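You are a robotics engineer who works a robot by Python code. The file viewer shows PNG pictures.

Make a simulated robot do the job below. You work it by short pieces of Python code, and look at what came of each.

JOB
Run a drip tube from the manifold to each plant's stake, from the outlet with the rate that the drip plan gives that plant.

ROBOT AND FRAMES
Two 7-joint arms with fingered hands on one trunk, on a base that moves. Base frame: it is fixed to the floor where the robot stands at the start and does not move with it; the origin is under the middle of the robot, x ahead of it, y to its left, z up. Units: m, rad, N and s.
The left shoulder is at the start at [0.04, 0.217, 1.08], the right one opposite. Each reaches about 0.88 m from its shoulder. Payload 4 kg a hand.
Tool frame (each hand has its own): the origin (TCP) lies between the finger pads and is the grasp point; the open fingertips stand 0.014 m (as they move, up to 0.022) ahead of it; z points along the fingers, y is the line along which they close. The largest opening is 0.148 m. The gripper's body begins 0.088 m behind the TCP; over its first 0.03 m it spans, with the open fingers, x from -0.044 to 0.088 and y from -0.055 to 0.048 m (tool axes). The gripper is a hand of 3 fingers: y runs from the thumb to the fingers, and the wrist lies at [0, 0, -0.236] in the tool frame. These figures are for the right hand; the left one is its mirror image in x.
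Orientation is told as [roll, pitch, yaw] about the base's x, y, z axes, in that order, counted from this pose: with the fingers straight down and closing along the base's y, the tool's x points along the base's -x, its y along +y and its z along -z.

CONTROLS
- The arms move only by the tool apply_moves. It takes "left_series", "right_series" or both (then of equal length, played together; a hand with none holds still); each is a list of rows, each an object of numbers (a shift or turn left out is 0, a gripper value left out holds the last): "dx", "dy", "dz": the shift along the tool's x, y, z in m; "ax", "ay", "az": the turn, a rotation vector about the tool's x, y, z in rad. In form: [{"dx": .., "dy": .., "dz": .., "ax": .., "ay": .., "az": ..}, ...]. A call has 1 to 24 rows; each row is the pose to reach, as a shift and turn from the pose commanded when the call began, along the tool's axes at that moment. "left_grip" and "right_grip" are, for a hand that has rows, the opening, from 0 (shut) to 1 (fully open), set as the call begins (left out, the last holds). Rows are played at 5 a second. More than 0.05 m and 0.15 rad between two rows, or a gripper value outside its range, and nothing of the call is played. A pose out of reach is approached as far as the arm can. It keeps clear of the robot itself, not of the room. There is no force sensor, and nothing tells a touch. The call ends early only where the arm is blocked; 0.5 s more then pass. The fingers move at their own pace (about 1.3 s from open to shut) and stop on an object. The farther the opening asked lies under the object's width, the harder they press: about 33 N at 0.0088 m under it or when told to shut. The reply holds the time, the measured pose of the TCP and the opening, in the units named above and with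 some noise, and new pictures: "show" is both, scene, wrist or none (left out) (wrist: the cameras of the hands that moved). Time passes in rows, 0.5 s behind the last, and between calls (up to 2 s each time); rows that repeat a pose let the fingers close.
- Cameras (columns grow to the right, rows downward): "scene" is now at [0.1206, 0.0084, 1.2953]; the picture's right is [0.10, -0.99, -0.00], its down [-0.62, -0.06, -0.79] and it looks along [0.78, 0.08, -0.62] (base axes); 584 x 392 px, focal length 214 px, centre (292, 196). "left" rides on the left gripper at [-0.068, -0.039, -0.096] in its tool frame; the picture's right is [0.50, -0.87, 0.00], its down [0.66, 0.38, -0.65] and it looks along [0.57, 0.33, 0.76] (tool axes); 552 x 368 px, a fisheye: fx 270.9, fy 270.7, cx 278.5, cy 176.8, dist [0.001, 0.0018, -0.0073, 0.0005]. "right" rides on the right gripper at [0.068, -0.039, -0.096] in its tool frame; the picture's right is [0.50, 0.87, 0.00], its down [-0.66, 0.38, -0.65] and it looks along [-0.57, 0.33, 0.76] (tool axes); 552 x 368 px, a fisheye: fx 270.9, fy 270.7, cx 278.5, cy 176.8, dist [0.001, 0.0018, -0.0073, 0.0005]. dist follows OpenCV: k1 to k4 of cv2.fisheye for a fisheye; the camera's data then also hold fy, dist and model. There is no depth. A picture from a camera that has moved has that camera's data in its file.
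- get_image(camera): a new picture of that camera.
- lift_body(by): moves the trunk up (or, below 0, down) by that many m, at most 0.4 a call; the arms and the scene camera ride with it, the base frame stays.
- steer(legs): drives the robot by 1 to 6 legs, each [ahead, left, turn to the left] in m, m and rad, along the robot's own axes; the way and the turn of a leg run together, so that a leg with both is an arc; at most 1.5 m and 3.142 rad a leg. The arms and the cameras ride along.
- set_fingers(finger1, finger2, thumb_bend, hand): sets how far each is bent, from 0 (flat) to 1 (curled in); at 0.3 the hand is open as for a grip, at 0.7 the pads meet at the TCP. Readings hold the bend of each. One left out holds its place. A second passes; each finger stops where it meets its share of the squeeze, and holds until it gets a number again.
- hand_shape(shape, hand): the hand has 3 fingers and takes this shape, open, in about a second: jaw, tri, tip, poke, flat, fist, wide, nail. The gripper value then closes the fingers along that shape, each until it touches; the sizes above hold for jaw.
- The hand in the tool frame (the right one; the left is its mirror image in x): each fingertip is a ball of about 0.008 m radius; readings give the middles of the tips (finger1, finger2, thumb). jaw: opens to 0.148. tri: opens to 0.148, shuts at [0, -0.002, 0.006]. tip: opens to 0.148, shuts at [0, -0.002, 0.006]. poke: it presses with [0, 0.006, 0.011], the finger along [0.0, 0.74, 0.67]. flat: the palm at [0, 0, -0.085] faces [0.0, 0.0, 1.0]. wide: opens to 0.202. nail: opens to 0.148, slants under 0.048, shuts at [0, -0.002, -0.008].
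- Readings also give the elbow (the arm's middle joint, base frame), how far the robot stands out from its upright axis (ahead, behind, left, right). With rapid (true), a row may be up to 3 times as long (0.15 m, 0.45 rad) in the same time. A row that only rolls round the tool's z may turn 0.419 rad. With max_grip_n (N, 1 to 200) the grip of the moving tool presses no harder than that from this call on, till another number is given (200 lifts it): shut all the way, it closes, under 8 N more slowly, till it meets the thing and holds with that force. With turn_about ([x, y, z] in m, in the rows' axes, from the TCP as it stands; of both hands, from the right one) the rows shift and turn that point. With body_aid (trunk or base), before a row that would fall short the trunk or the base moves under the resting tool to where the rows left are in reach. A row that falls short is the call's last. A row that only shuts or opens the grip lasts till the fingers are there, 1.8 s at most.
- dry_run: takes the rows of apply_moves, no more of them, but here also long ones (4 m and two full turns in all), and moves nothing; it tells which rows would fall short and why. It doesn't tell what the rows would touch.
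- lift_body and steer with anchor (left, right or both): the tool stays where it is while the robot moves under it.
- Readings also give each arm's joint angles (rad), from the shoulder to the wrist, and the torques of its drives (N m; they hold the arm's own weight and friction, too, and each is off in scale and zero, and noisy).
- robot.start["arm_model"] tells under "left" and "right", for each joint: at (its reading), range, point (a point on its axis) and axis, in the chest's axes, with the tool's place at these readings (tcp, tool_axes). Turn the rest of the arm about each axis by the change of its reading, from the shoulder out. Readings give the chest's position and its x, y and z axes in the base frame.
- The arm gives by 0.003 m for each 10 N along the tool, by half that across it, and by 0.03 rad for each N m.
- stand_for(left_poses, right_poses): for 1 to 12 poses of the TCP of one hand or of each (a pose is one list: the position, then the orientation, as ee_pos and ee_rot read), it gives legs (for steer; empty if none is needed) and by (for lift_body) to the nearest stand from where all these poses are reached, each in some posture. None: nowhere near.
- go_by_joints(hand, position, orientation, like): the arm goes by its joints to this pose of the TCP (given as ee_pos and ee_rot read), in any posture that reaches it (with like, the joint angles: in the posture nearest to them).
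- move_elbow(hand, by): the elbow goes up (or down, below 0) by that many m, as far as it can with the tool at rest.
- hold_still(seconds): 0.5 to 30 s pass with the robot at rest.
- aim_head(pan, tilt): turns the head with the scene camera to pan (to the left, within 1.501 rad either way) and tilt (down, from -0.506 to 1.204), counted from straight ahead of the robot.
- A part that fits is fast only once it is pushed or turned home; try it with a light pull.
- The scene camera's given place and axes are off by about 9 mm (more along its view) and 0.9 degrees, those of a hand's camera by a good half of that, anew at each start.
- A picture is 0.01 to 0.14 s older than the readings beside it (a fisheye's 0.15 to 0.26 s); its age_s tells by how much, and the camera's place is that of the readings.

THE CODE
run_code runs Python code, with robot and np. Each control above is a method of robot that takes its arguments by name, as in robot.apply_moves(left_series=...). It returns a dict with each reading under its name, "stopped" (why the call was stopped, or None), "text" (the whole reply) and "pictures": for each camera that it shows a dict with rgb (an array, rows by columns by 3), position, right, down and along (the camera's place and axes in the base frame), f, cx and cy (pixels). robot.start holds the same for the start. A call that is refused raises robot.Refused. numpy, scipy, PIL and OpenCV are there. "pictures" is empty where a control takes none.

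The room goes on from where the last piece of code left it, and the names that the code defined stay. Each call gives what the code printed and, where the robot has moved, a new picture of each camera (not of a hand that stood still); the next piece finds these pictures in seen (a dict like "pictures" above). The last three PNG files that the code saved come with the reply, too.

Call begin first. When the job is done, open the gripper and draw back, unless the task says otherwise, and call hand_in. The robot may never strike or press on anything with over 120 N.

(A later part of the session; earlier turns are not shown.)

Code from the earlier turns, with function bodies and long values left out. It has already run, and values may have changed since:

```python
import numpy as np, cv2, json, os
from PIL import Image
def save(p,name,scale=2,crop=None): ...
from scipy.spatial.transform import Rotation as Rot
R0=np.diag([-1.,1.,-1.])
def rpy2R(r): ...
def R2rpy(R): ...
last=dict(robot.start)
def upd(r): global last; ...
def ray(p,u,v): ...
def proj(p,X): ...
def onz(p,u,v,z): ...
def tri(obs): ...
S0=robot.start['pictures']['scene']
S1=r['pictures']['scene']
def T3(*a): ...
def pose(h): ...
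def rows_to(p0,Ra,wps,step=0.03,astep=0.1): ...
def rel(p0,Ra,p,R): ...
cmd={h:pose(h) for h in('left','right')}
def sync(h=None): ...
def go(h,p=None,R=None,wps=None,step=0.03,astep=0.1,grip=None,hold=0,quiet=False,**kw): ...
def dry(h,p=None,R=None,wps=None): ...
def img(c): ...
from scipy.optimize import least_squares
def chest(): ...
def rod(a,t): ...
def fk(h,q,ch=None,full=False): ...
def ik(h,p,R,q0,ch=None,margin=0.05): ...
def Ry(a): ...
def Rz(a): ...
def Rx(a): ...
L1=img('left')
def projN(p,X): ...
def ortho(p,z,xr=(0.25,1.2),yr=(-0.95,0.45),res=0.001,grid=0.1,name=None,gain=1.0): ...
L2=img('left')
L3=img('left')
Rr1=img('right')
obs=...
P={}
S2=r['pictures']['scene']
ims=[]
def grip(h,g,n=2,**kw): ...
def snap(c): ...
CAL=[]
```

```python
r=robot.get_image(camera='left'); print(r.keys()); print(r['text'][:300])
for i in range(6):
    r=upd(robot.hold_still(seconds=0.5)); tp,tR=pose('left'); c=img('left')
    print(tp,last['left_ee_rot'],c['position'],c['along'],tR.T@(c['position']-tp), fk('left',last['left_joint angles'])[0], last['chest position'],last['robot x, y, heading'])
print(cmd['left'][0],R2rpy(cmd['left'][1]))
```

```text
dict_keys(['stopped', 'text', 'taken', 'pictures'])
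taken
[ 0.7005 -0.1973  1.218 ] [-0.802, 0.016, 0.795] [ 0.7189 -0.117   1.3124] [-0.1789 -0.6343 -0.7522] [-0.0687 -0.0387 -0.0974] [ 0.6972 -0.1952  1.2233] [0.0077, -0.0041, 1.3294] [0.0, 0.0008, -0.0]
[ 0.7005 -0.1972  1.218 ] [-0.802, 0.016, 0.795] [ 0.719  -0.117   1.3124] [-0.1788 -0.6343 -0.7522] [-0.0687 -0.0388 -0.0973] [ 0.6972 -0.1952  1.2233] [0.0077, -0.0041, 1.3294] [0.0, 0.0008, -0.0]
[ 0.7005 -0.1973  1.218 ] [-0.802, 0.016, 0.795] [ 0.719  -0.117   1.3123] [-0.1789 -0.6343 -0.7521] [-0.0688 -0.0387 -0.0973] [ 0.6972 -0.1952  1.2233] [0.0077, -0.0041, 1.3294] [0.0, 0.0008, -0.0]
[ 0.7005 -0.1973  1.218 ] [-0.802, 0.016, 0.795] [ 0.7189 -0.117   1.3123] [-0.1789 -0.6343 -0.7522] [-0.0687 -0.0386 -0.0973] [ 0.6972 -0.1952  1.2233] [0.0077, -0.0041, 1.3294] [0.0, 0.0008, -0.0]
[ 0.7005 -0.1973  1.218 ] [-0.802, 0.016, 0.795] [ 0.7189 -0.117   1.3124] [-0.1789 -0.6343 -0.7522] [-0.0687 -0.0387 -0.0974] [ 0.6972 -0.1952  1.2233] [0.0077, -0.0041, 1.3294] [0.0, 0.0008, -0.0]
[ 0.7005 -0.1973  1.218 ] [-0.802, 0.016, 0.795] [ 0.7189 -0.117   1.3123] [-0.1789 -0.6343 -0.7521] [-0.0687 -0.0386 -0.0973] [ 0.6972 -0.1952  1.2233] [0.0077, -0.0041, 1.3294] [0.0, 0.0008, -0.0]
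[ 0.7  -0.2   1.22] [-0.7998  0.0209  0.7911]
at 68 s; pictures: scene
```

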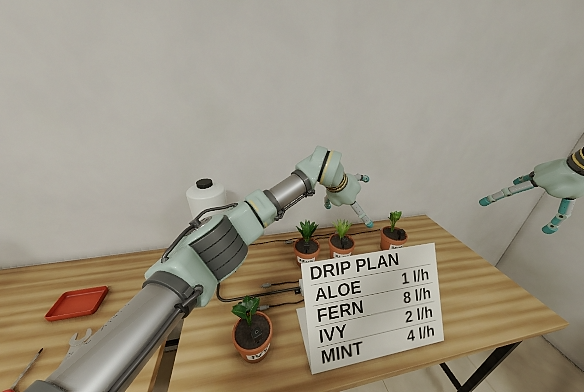

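```python
HUE={'red':(0,8),'green':(62,18),'yellow':(25,6),'blue':(108,12)}
def ring(p,name,guess=None,win=16,show=False):
    g=proj(p,P[name]) if guess is None else guess
    u,v=int(g[0]),int(g[1]); H,W=p['rgb'].shape[:2]
    if not(6<u<W-6 and 6<v<H-6): return None
    x0,y0=max(0,u-win),max(0,v-win)
    c=np.ascontiguousarray(p['rgb'][y0:v+win,x0:u+win]); k=4
    c=cv2.resize(c,None,fx=k,fy=k,interpolation=cv2.INTER_CUBIC)
    hsv=cv2.cvtColor(c,cv2.COLOR_RGB2HSV).astype(int)
    h0,dh=HUE[name]; d=np.abs((hsv[...,0]-h0+90)%180-90)
    m=((d<=dh)&(hsv[...,1]>{'red':110,'green':80,'yellow':140,'blue':80}[name])&(hsv[...,2]>(110 if name=='yellow' else 45))).astype(np.uint8)
    cs,_=cv2.findContours(m,cv2.RETR_EXTERNAL,cv2.CHAIN_APPROX_NONE)
    if not cs: return None
    cc=max(cs,key=cv2.contourArea)
    if len(cc)<20: return None
    (x,y),(a,b),ang=cv2.fitEllipse(cv2.convexHull(cc))
    fill=cv2.contourArea(cc)/(np.pi*a*b/4)
    if fill<0.88 or min(a,b)/max(a,b)<0.45: return None
    return np.array([x0+(x+.5)/k-.5,y0+(y+.5)/k-.5])
V=[L1,L2,L3,Rr1]+CAL
for i,p in enumerate(V):
    print(i,p['cam'],[(n,None if (z:=ring(p,n)) is None else np.round(z,1).tolist()) for n in HUE])
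Image.fromarray(cv2.resize(np.vstack([CAL[2]['rgb'],CAL[3]['rgb']]),None,fx=2.5,fy=2.5,interpolation=cv2.INTER_CUBIC)).save('a.png')
Image.fromarray(cv2.resize(np.vstack([CAL[4]['rgb'],CAL[5]['rgb']]),None,fx=2.5,fy=2.5,interpolation=cv2.INTER_CUBIC)).save('b.png')
```

```text
0 left [('red', [349.3, 205.1]), ('green', [363.9, 177.6]), ('yellow', [377.9, 149.6]), ('blue', [391.0, 121.9])]
1 left [('red', [324.7, 281.7]), ('green', [332.0, 253.7]), ('yellow', [339.0, 224.2]), ('blue', [345.7, 193.8])]
2 left [('red', [379.8, 65.4]), ('green', [390.8, 39.4]), ('yellow', [400.6, 15.1]), ('blue', None)]
3 right [('red', [197.6, 249.8]), ('green', [210.7, 239.0]), ('yellow', [225.3, 227.0]), ('blue', [241.6, 213.6])]
4 right [('red', [197.5, 249.6]), ('green', [210.5, 238.8]), ('yellow', [225.0, 226.7]), ('blue', [241.3, 213.3])]
5 right [('red', None), ('green', None), ('yellow', None), ('blue', [322.0, 183.7])]
6 left [('red', [386.9, 106.7]), ('green', [394.0, 72.7]), ('yellow', [399.7, 41.1]), ('blue', [404.1, 12.3])]
7 left [('red', None), ('green', [448.6, 33.6]), ('yellow', None), ('blue', None)]
8 left [('red', [204.8, 213.3]), ('green', [235.9, 198.7]), ('yellow', [266.4, 184.3]), ('blue', [295.5, 170.7])]
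9 left [('red', None), ('green', None), ('yellow', [129.5, 126.3]), ('blue', [164.3, 119.5])]
at 68 s; pictures: a.png, b.png
```

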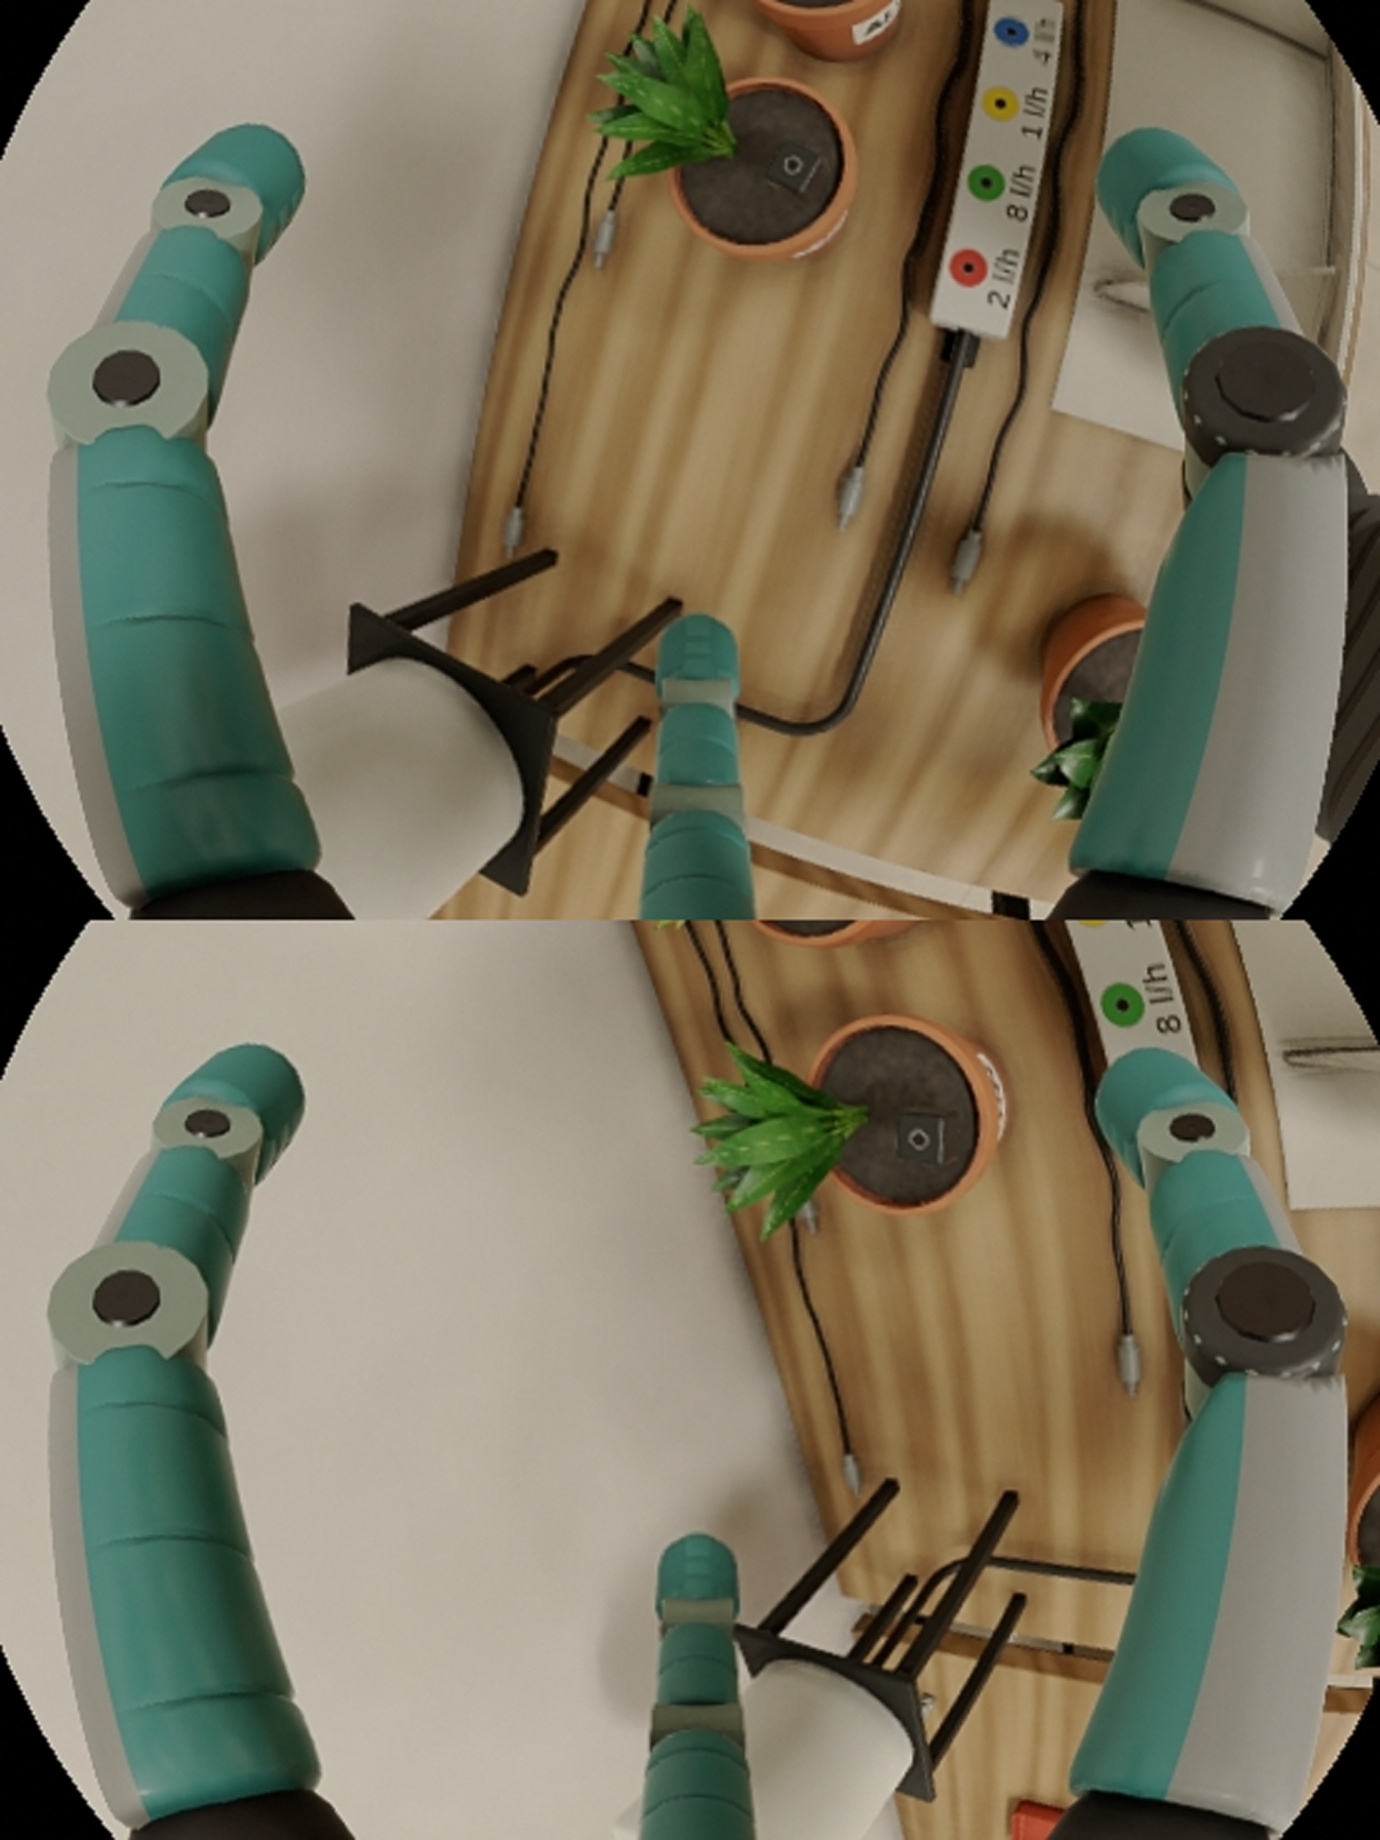

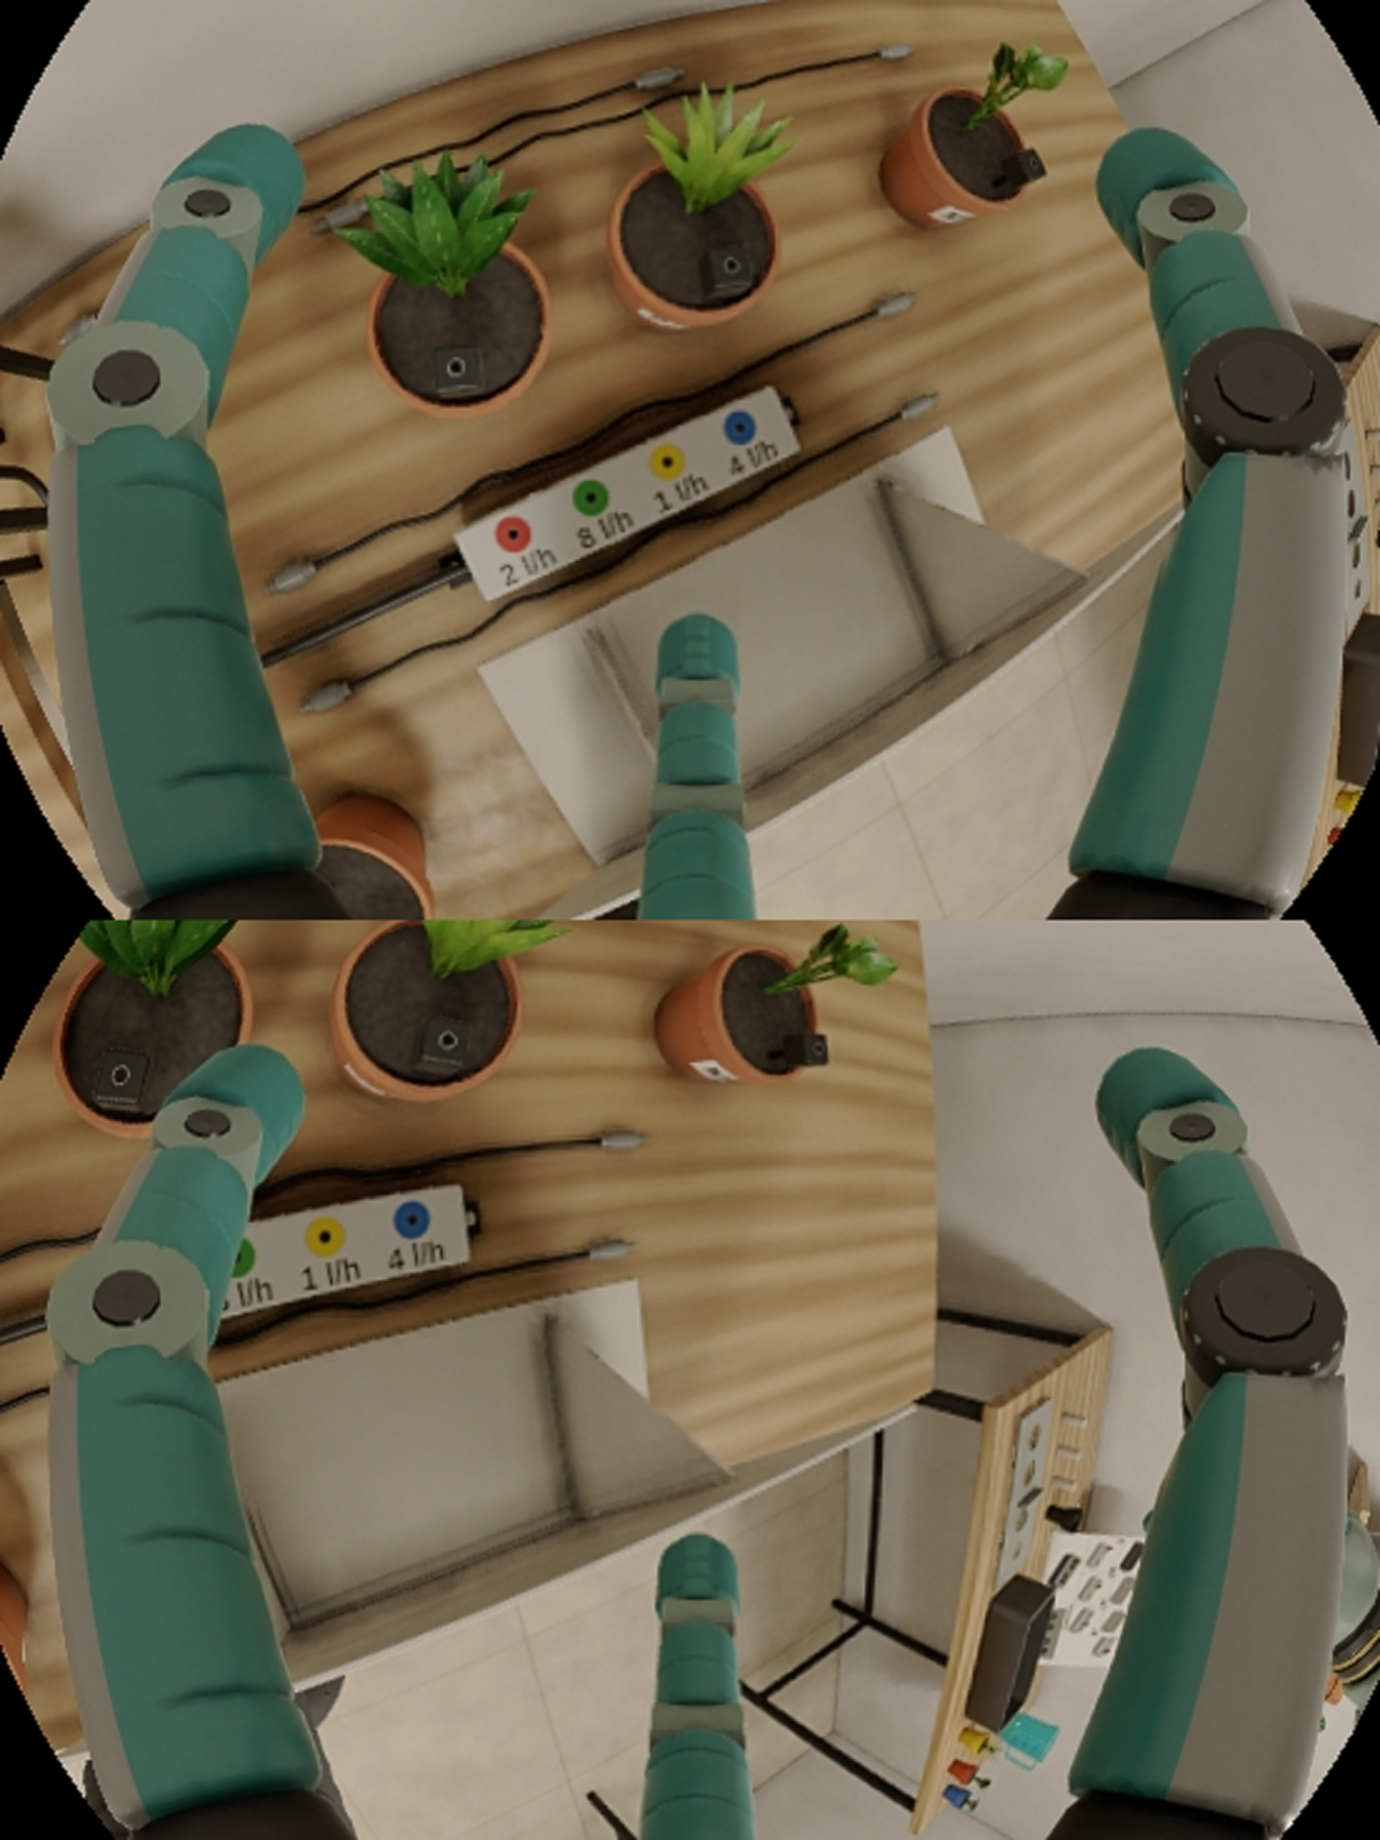

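```python
def sc(u,v,k): return ((u+.5)/k-.5,(v+.5)/k-.5)
OB=[]  # (name,pic,u,v,sigma)
for k,v in obs.items():
    if k in HUE: continue
    for p,u,w in v: OB.append((k,p,*sc(u,w,3),0.7))
OB=[o for o in OB if not(o[0]=='aloe' and o[1] is S1)]
for p in V:
    for n in HUE:
        z=ring(p,n)
        if z is not None and p is not CAL[1]: OB.append((n,p,z[0],z[1],0.3))
man={2:dict(fern=(793,164),BL=(850,491),AL=(967,555),CL=(515,526),DL=(606,232)),
3:dict(fern=(919,219),BL=(1129,437),CL=(851,550)),
4:dict(fern=(456,367),aloe=(731,264),mint=(1032,161),BL=(294,575),AL=(334,693),BR=(894,305),AR=(917,407),CR=(657,78),DR=(894,51),sBackL=(479,668),sBackR=(948,427)),
5:dict(fern=(120,154),aloe=(448,120),mint=(819,129),BR=(621,221),AR=(609,330),sBackR=(637,360))}
for i,d in man.items():
    for n,(u,v) in d.items(): OB.append((n,CAL[i],*sc(u,v,2.5),0.6))
OB+=[('ivy',S2,*sc(1250,957,3),0.7),('sTL',S2,*sc(1602,945,3),0.7),('sBackL',S2,*sc(1397,1027,3),0.7),('BL',S2,*sc(1333,866,3),1),('DL',S2,*sc(1522,816,3),1),('fern',S2,*sc(1638,885,3),1),('sTR',CAL[1],325,193,1.5)]
CC={c:np.zeros(6) for c in('left','right','scene')}
def cor(p,cc=None):
    cc=(cc or CC)[p['cam']]
    M=np.array([p['right'],p['down'],p['along']]).T
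    M2=M@Rot.from_rotvec(cc[3:]).as_matrix()
    q=dict(p); q['position']=np.array(p['position'])+M@cc[:3]; q['right'],q['down'],q['along']=M2.T
    return q
TIPOB=[(CAL[2],0,102,69),(CAL[2],1,279,262),(CAL[2],2,459,70),(CAL[0],0,422,98),(CAL[0],1,270,257),(CAL[0],2,121,97)]
def BA(verbose=True):
    names=sorted({o[0] for o in OB}); cams=['left','right','scene']
    x0=np.r_[np.concatenate([CC[c] for c in cams]),np.concatenate([P[n] for n in names])]
    def f(x):
        cc={c:x[6*i:6*i+6] for i,c in enumerate(cams)}; X={n:x[18+3*i:21+3*i] for i,n in enumerate(names)}
        cache={}
        def g(p):
            if id(p) not in cache: cache[id(p)]=cor(p,cc)
            return cache[id(p)]
        r=[(proj(g(p),X[n])-[u,v])/s for n,p,u,v,s in OB]
        r+=[(proj(g(p),p['tp']+p['tR']@p['tips'][i])-[u,v])/4 for p,i,u,v in TIPOB]
        r+=[cc[c]/np.r_[[0.008]*3,[0.012]*3] for c in cams]
        return np.concatenate(r)
    s=least_squares(f,x0,loss='soft_l1',x_scale=0.01)
    for i,c in enumerate(cams): CC[c]=s.x[6*i:6*i+6]; print(c,CC[c])
    for i,n in enumerate(names):
        P[n]=s.x[18+3*i:21+3*i]
        if verbose: print(n,P[n],[round(float(np.linalg.norm(proj(cor(o[1]),P[n])-o[2:4])),1) for o in OB if o[0]==n])
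    print([np.round(proj(cor(p),p['tp']+p['tR']@p['tips'][i])-[u,v],1).tolist() for p,i,u,v in TIPOB])
BA()
```

```text
left [ 0.0023  0.0046  0.0131 -0.0004 -0.0061 -0.0075]
right [ 0.0041  0.0012 -0.0115  0.0032  0.0081 -0.0124]
scene [-0.0002  0.002   0.004  -0.0095  0.0067 -0.0094]
AL [0.5919 0.0895 0.8522] [2.2, 0.9, 2.4, 0.9, 1.4]
AR [ 0.6988 -0.4006  0.8585] [0.3, 0.3, 0.5, 0.2]
BL [0.6821 0.0895 0.854 ] [1.7, 0.4, 1.2, 0.4, 0.5, 0.4]
BR [ 0.7845 -0.4021  0.8584] [0.3, 0.6, 0.3, 0.6, 0.5]
CL [0.9005 0.2461 0.8563] [1.2, 0.6, 1.4, 0.7, 1.0]
CR [ 1.0017 -0.2467  0.8608] [0.2, 1.2, 0.3, 0.5]
DL [0.9257 0.0045 0.8575] [1.9, 0.2, 0.9, 0.3]
DR [ 1.0331 -0.4864  0.8565] [0.3, 0.3, 0.2]
aloe [ 0.8007 -0.2189  0.9874] [0.3, 0.3, 1.4, 0.2]
blue [ 0.7139 -0.2378  0.8844] [0.1, 0.1, 0.1, 0.1, 0.4, 0.5, 0.9]
fern [ 0.7738 -0.0651  0.9853] [0.1, 0.3, 1.2, 0.9, 0.2, 1.6, 0.4, 1.1]
green [ 0.6905 -0.1278  0.8835] [0.0, 0.1, 1.2, 0.0, 0.1, 0.7, 0.6, 0.6]
ivy [0.4377 0.0837 0.9848] [0.5, 0.5, 0.4, 0.4]
mint [ 0.8585 -0.4751  0.9858] [0.3, 0.3, 0.9, 0.7]
red [ 0.679  -0.0732  0.8836] [0.2, 0.2, 1.4, 0.1, 0.0, 0.6, 0.4]
sBackL [ 0.5876 -0.0235  0.8495] [0.7, 0.3, 1.0, 0.8, 0.9]
sBackR [ 0.6764 -0.4345  0.8497] [0.5, 0.1, 0.4, 0.5]
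sTL [ 0.5474 -0.0313  1.1132] [0.1, 0.2, 0.5, 0.4]
sTR [ 0.6342 -0.442   1.1135] [0.8, 0.5, 0.2, 0.3, 0.3]
yellow [ 0.7022 -0.1828  0.884 ] [0.0, 0.1, 1.2, 0.1, 0.2, 0.6, 0.6, 1.0]
[[1.9, 1.4], [1.0, -6.5], [-1.9, 1.4], [-5.9, -0.4], [-0.1, -6.3], [3.6, 0.3]]
at 68 s; pictures: none, as the robot has not moved
```

```python
PHI=np.arctan2(P['blue'][0]-P['red'][0],P['red'][1]-P['blue'][1]); TW=Rz(PHI); print(PHI)
def W(n,u,z): return TW@np.array([n,u,z],float)
def T(p): return TW.T@np.array(p,float)
for k,v in P.items(): print(k,T(v))
c=cor(CAL[1])
for u,v in [(446,330),(448,280),(455,220),(464,160),(470,130)]:
    o,d=ray(c,u,v); t=-(o[:2]@d[:2])/(d[:2]@d[:2]); X=o+t*d; print('col',np.linalg.norm(X[:2]),X)
c=cor(Rr1)
print('table pts',[T(onz(c,*sc(u,v,3),0.849)) for u,v in [(810,5),(400,490),(1360,5),(1600,300),(1650,460),(1400,700),(1100,890)]])
c=cor(L3)
print('table pts',[T(onz(c,*sc(u,v,3),0.849)) for u,v in [(1208,942),(715,5),(548,420),(700,680)]])
print('legs',[T(onz(c,*sc(u,v,3),0.849)) for u,v in [(655,440),(783,503),(728,637)]])
print('tank plate',T(tri([(cor(L3),*sc(452,433,3)),(cor(L1),*sc(414,795,3))])[0]),T(tri([(cor(L3),*sc(660,556,3)),(cor(L1),*sc(570,937,3))])[0]),T(tri([(cor(L3),*sc(584,778,3)),(cor(L1),*sc(514,1068,3))])[0]))
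print('cap',T(tri([(cor(S1),*sc(470,330,3)),(cor(S2),*sc(1370,447,3)),(cor(Rr1),*sc(70,830,3))])[0]))
Image.fromarray(np.hstack([cv2.resize(p['rgb'][y0:y0+70,x0:x0+130],None,fx=6,fy=6,interpolation=cv2.INTER_CUBIC) for p,x0,y0 in[(CAL[1],200,50),(CAL[1],220,150)]])).save('a.png')
```

```text
0.2090649092591988
red [ 0.649  -0.2125  0.8836]
green [ 0.6489 -0.2683  0.8835]
yellow [ 0.6489 -0.3246  0.884 ]
blue [ 0.649  -0.3808  0.8844]
fern [ 0.7434 -0.2242  0.9853]
aloe [ 0.7379 -0.3803  0.9874]
mint [ 0.7412 -0.6429  0.9858]
ivy [ 0.4455 -0.009   0.9848]
AL [ 0.5976 -0.0353  0.8522]
AR [ 0.6005 -0.537   0.8585]
BL [ 0.6858 -0.054   0.854 ]
BR [ 0.6839 -0.5562  0.8584]
CL [0.932  0.0539 0.8563]
CR [ 0.9287 -0.4492  0.8608]
DL [ 0.9065 -0.1877  0.8575]
DR [ 0.9097 -0.6902  0.8565]
sTL [ 0.529  -0.1443  1.1132]
sTR [ 0.5286 -0.564   1.1135]
sBackL [ 0.5699 -0.1449  0.8495]
sBackR [ 0.5715 -0.5654  0.8497]
col 0.2308842181410752 [0.2108 0.0942 0.9724]
col 0.2539104421183685 [0.2345 0.0973 0.7832]
col 0.2473582629967719 [0.2277 0.0966 0.4777]
col 0.19283637366832673 [ 0.1724  0.0864 -0.0087]
col 0.12456542815507698 [ 0.1067  0.0644 -0.3851]
table pts [array([ 0.994 , -0.7296,  0.849 ]), array([ 0.9866, -0.1334,  0.849 ]), array([ 0.7098, -1.0258,  0.849 ]), array([ 0.4505, -1.0219,  0.849 ]), array([ 0.3411, -0.9889,  0.849 ]), array([ 0.3364, -0.7315,  0.849 ]), array([ 0.3407, -0.4828,  0.849 ])]
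table pts [array([0.3401, 0.2264, 0.849 ]), array([ 0.9879, -0.2534,  0.849 ]), array([0.9882, 0.0957, 0.849 ]), array([0.789 , 0.2243, 0.849 ])]
legs [array([0.8917, 0.0701, 0.849 ]), array([0.782 , 0.0683, 0.849 ]), array([0.7813, 0.1799, 0.849 ])]
tank plate [0.9108 0.0587 1.052 ] [0.7745 0.0636 1.0428] [0.7725 0.2009 1.0474]
cap [0.8391 0.1216 1.2354]
at 68 s; pictures: a.png
```

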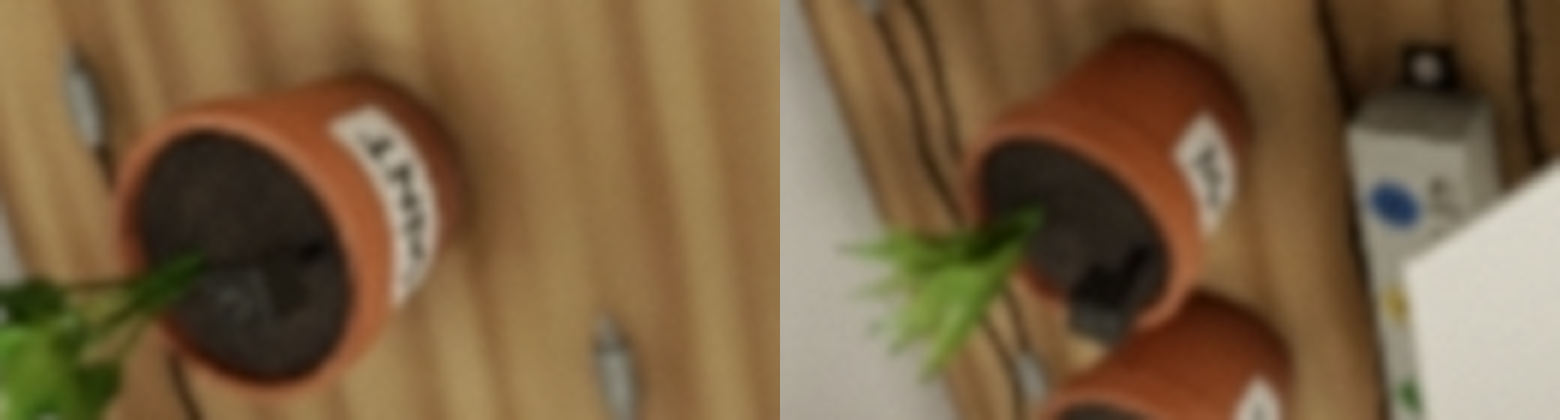

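```python
go('left',wps=[([0.66,-0.1,1.28],Rz(-0.5)@Ry(-0.8)@Rz(0.8)@R0),([0.48,0.25,1.30],Ry(-0.2)@R0)])
go('right',[0.35,-0.6,1.25],Rz(1.57)@Ry(-0.1)@R0)
upd(robot.hold_still(seconds=0.5))
a=snap('right'); b=snap('left')
r=upd(robot.aim_head(pan=-1.2,tilt=0.9)); S3=dict(r['pictures']['scene'],cam='scene')
r=upd(robot.aim_head(pan=0,tilt=1.2)); S4=dict(r['pictures']['scene'],cam='scene')
Image.fromarray(cv2.resize(np.vstack([np.hstack([a['rgb'],b['rgb']]),np.hstack([S3['rgb'],S4['rgb']])[:,32:-32]]),None,fx=1.6,fy=1.6,interpolation=cv2.INTER_CUBIC)).save('a.png')
print(last['stands out'])
```

```text
left pos [0.4819 0.2535 1.2986] err [ 0.0019  0.0035 -0.0014] aerr [ 0.001  -0.005   0.0032] w 0.1477 q [2.075, 0.855, -1.599, 1.859, -2.049, 2.105, -1.274] elb [0.2695, 0.4743, 1.4565]
right pos [ 0.3471 -0.6015  1.2464] err [-0.0029 -0.0015 -0.0036] aerr [ 0.003  -0.002   0.0018] w 0.1477 q [-0.024, 1.89, 0.086, 1.415, -1.862, 2.075, -0.813] elb [0.0728, -0.5645, 1.4462]
[0.565, 0.276, 0.538, 0.708]
at 80 s; pictures: scene, right, left, a.png
```

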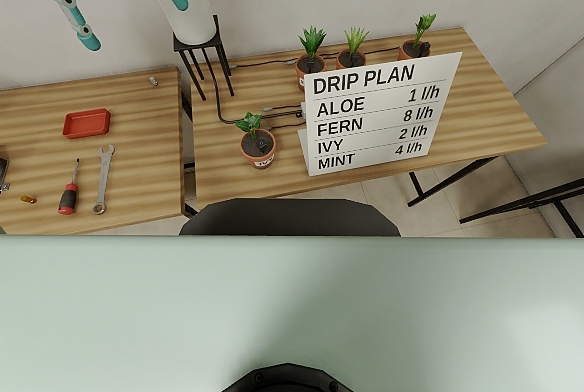

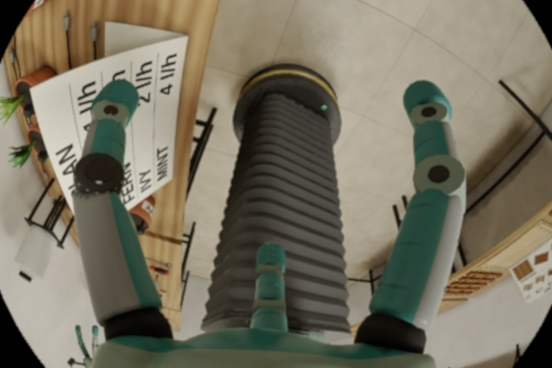

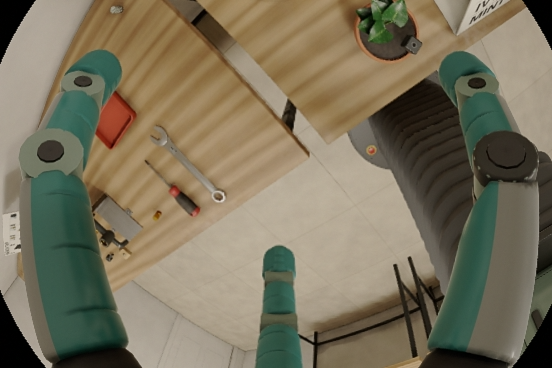

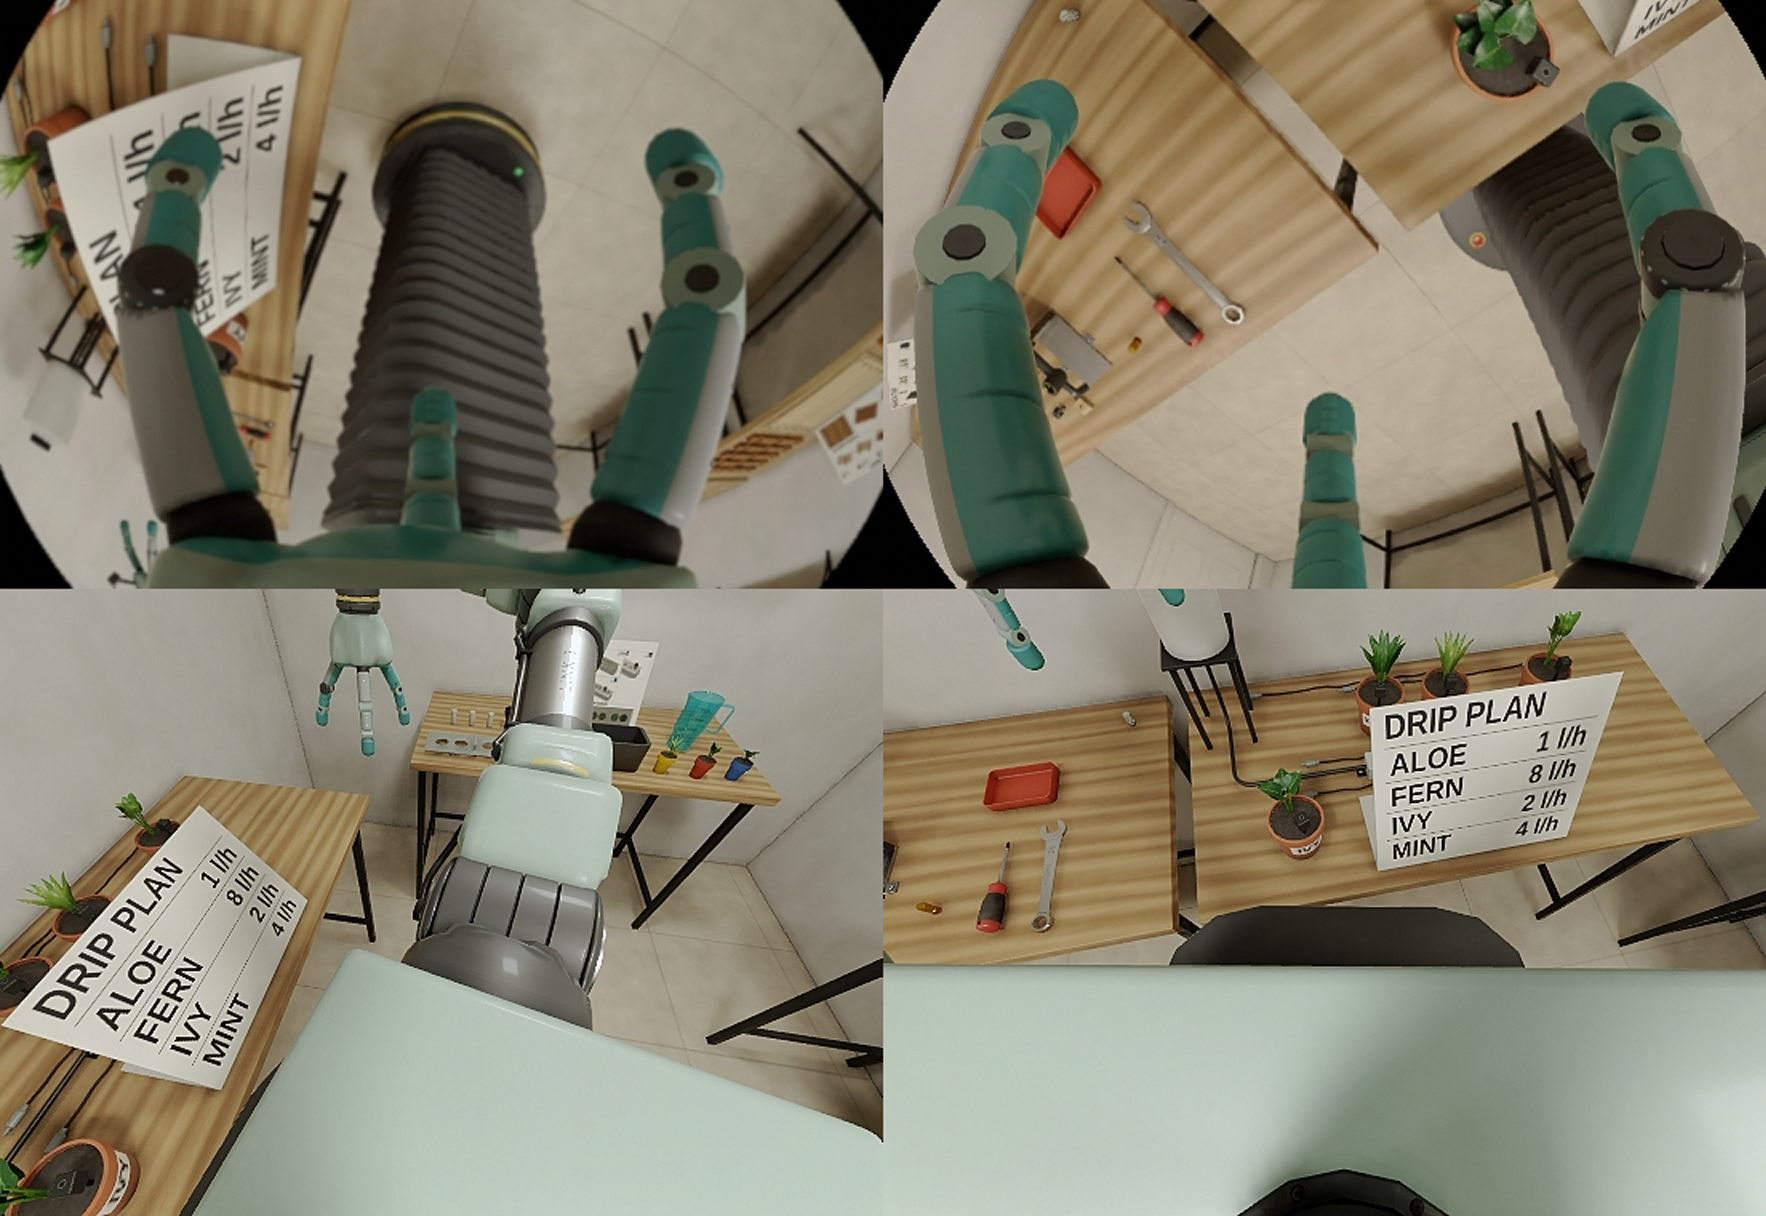

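```python
def tang(c,u,v):
    o,d=ray(cor(c),u,v); t=-(o[:2]@d[:2])/(d[:2]@d[:2]); X=o+t*d
    return round(float(np.degrees(np.arctan2(X[1],X[0]))),1),round(float(np.linalg.norm(X[:2])),3),round(float(X[2]),2)
for u,v in [(206,310),(215,270),(226,210),(236,160),(349,310),(346,250),(339,190)]: print('a',tang(a,u,v))
for u,v in [(385,165),(405,205),(428,255)]: print('b',tang(b,u,v))
for u,v in [(1130,220),(1215,200)]: pass
for u,v in [(400,50),(410,75),(470,135),(500,157)]: print('R1start',tang(dict(robot.start['pictures']['right'],cam='right'),u,v))
c=cor(S4)
for z in (1.15,1.2,1.25): print([np.round(onz(c,u,v,z)[:2],3).tolist() for u,v in [(180,235),(188,218),(208,204),(235,199),(345,200),(380,209),(400,232)]])
c=cor(S3)
f=lambda u,v:(u/1.6+32,(v-589)/1.6)
print('right table',[T(onz(c,*f(u,v),0.85)) for u,v in [(413,765),(780,800),(367,795),(185,778)]])
print('legs',[T(onz(c,*f(u,v),0.0)) for u,v in [(373,940),(637,925),(712,1040),(748,865)]])
```

```text
a (14.7, 0.2, 1.16)
a (15.0, 0.195, 1.03)
a (14.7, 0.199, 0.8)
a (14.2, 0.206, 0.55)
a (-135.4, 0.208, 1.13)
a (-135.0, 0.213, 0.94)
a (-135.1, 0.211, 0.69)
b (94.4, 0.178, 0.53)
b (95.0, 0.172, 0.78)
b (95.6, 0.166, 0.98)
R1start (6.6, 0.263, -0.12)
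R1start (0.7, 0.327, 0.14)
R1start (0.4, 0.33, 0.58)
R1start (2.5, 0.308, 0.69)
[[0.147, 0.176], [0.175, 0.169], [0.2, 0.139], [0.209, 0.094], [0.209, -0.095], [0.194, -0.153], [0.155, -0.18]]
[[0.138, 0.151], [0.162, 0.144], [0.183, 0.119], [0.191, 0.08], [0.191, -0.081], [0.178, -0.131], [0.145, -0.155]]
[[0.129, 0.125], [0.149, 0.12], [0.167, 0.099], [0.173, 0.067], [0.173, -0.068], [0.162, -0.109], [0.135, -0.129]]
right table [array([ 0.2247, -1.2173,  0.85  ]), array([-0.9985, -1.2328,  0.85  ]), array([ 0.3416, -1.0129,  0.85  ]), array([ 0.9687, -0.9946,  0.85  ])]
legs [array([ 0.3871, -0.977 ,  0.    ]), array([-0.9905, -1.3114,  0.    ]), array([-1.1751, -0.7353,  0.    ]), array([-1.7848, -1.9076,  0.    ])]
at 80 s; pictures: none, as the robot has not moved
```

```python
def base():
    x,y,h=last['robot x, y, heading']; t=T([x,y,0]); return np.array([t[0],t[1],h-PHI])
def drive(n,u,h=0.,**kw):
    b=base(); d=Rz(b[2]).T@np.array([n-b[0],u-b[1],0]); dh=h-b[2]
    legs=[]
    if np.hypot(d[0],d[1])>0.003: legs.append([float(d[0]),float(d[1]),0.])
    if abs(dh)>0.005: legs.append([0.,0.,float(dh)])
    r=upd(robot.steer(legs=legs,**kw)); upd(robot.hold_still(seconds=0.5)); sync(); print('base',base(),last['stands out'])
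    return r
upd(robot.aim_head(pan=0,tilt=0.7))
drive(0,0,0)
drive(0.05,-0.45,0)
drive(0.10,-0.45,0)
for h in ('left','right'): print(T(pose(h)[0]))
```

```text
base [0.0019 0.0018 0.0079] [0.565, 0.276, 0.538, 0.709]
base [ 0.0433 -0.4514 -0.0061] [0.565, 0.276, 0.538, 0.708]
base [ 0.1002 -0.4536  0.0009] [0.564, 0.276, 0.538, 0.708]
[ 0.5833 -0.1971  1.2989]
[ 0.4489 -1.052   1.2459]
at 91 s; pictures: scene, right, left
```

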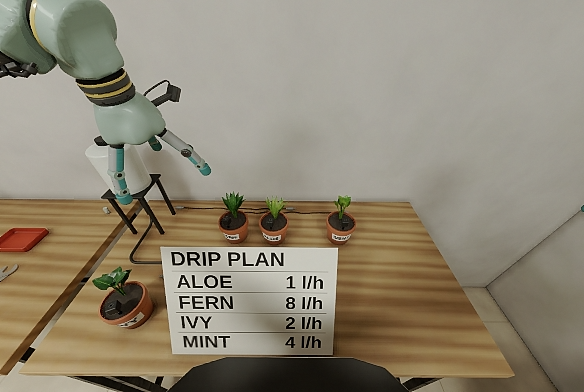

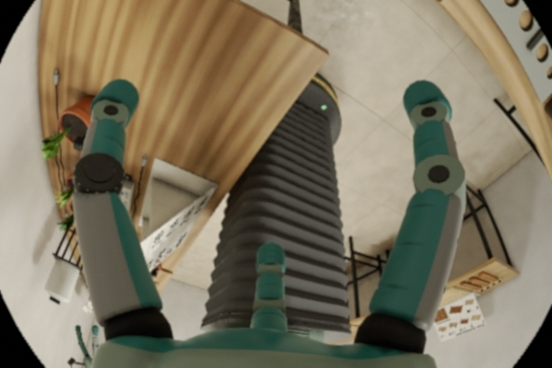

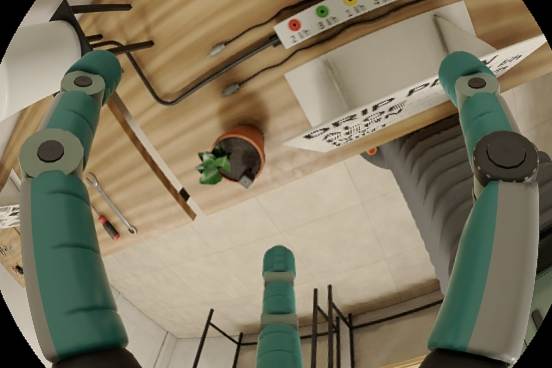

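```python
def csnap(c): return cor(snap(c))
l=csnap('left'); s=csnap('scene')
for n in ('red','green'): print(n,ring(l,n),proj(l,P[n]))
save(s,'a.png',7,(200,185,380,255))
tab=[]
for bnd in [0,0.15,0.3,0.45,0.55,0.62,0.7,0.78,0.85,0.92,1.0]:
    r=upd(robot.set_fingers(finger1=0.3,finger2=0.3,thumb_bend=bnd,hand='left'))
    print(bnd,last['left_bend'],last['left_fingertips'][2])
a=img('left')['rgb']
for bnd in [0.55,0.6,0.65,0.7,0.75]:
    r=upd(robot.set_fingers(finger1=bnd,finger2=bnd,thumb_bend=0.4,hand='left'))
    print(bnd,last['left_bend'],last['left_fingertips'][:2])
b=img('left')['rgb']
Image.fromarray(np.hstack([a,b])).save('b.png')
upd(robot.hand_shape(shape='jaw',hand='left'));
```

```text
red [294.0678  24.6216] [293.8852  24.3189]
green [321.7807  11.1803] [321.2798  10.9743]
0 [0.3, 0.3, 0.0] [-0.0004, -0.1117, -0.0141]
0.15 [0.3, 0.3, 0.13] [0.0001, -0.0989, -0.0036]
0.3 [0.3, 0.3, 0.23] [-0.0006, -0.0816, 0.0057]
0.45 [0.3, 0.3, 0.32] [0.0001, -0.0706, 0.0076]
0.55 [0.3, 0.3, 0.41] [0.0004, -0.0378, 0.0072]
0.62 [0.3, 0.3, 0.62] [-0.0005, -0.0217, 0.0067]
0.7 [0.3, 0.3, 0.7] [0.0, -0.0081, 0.0053]
0.78 [0.3, 0.3, 0.78] [0.0001, 0.0061, -0.0031]
0.85 [0.3, 0.3, 0.85] [-0.0004, 0.0148, -0.011]
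0.92 [0.3, 0.3, 0.96] [-0.0001, 0.0221, -0.0236]
1.0 [0.3, 0.3, 1.0] [0.0007, 0.0263, -0.043]
0.55 [0.5, 0.49, 0.63] [[-0.0375, 0.0213, 0.0097], [0.0378, 0.0219, 0.0102]]
0.6 [0.6, 0.6, 0.42] [[-0.0227, 0.0131, 0.0061], [0.0232, 0.0129, 0.0061]]
0.65 [0.65, 0.65, 0.42] [[-0.0168, 0.0095, 0.0056], [0.0149, 0.0086, 0.0064]]
0.7 [0.69, 0.69, 0.42] [[-0.0074, 0.004, 0.0068], [0.0078, 0.0034, 0.0059]]
0.75 [0.72, 0.72, 0.42] [[-0.0065, 0.0003, 0.0013], [0.006, -0.0003, 0.0025]]
at 109 s; pictures: scene, left, a.png, b.png
```

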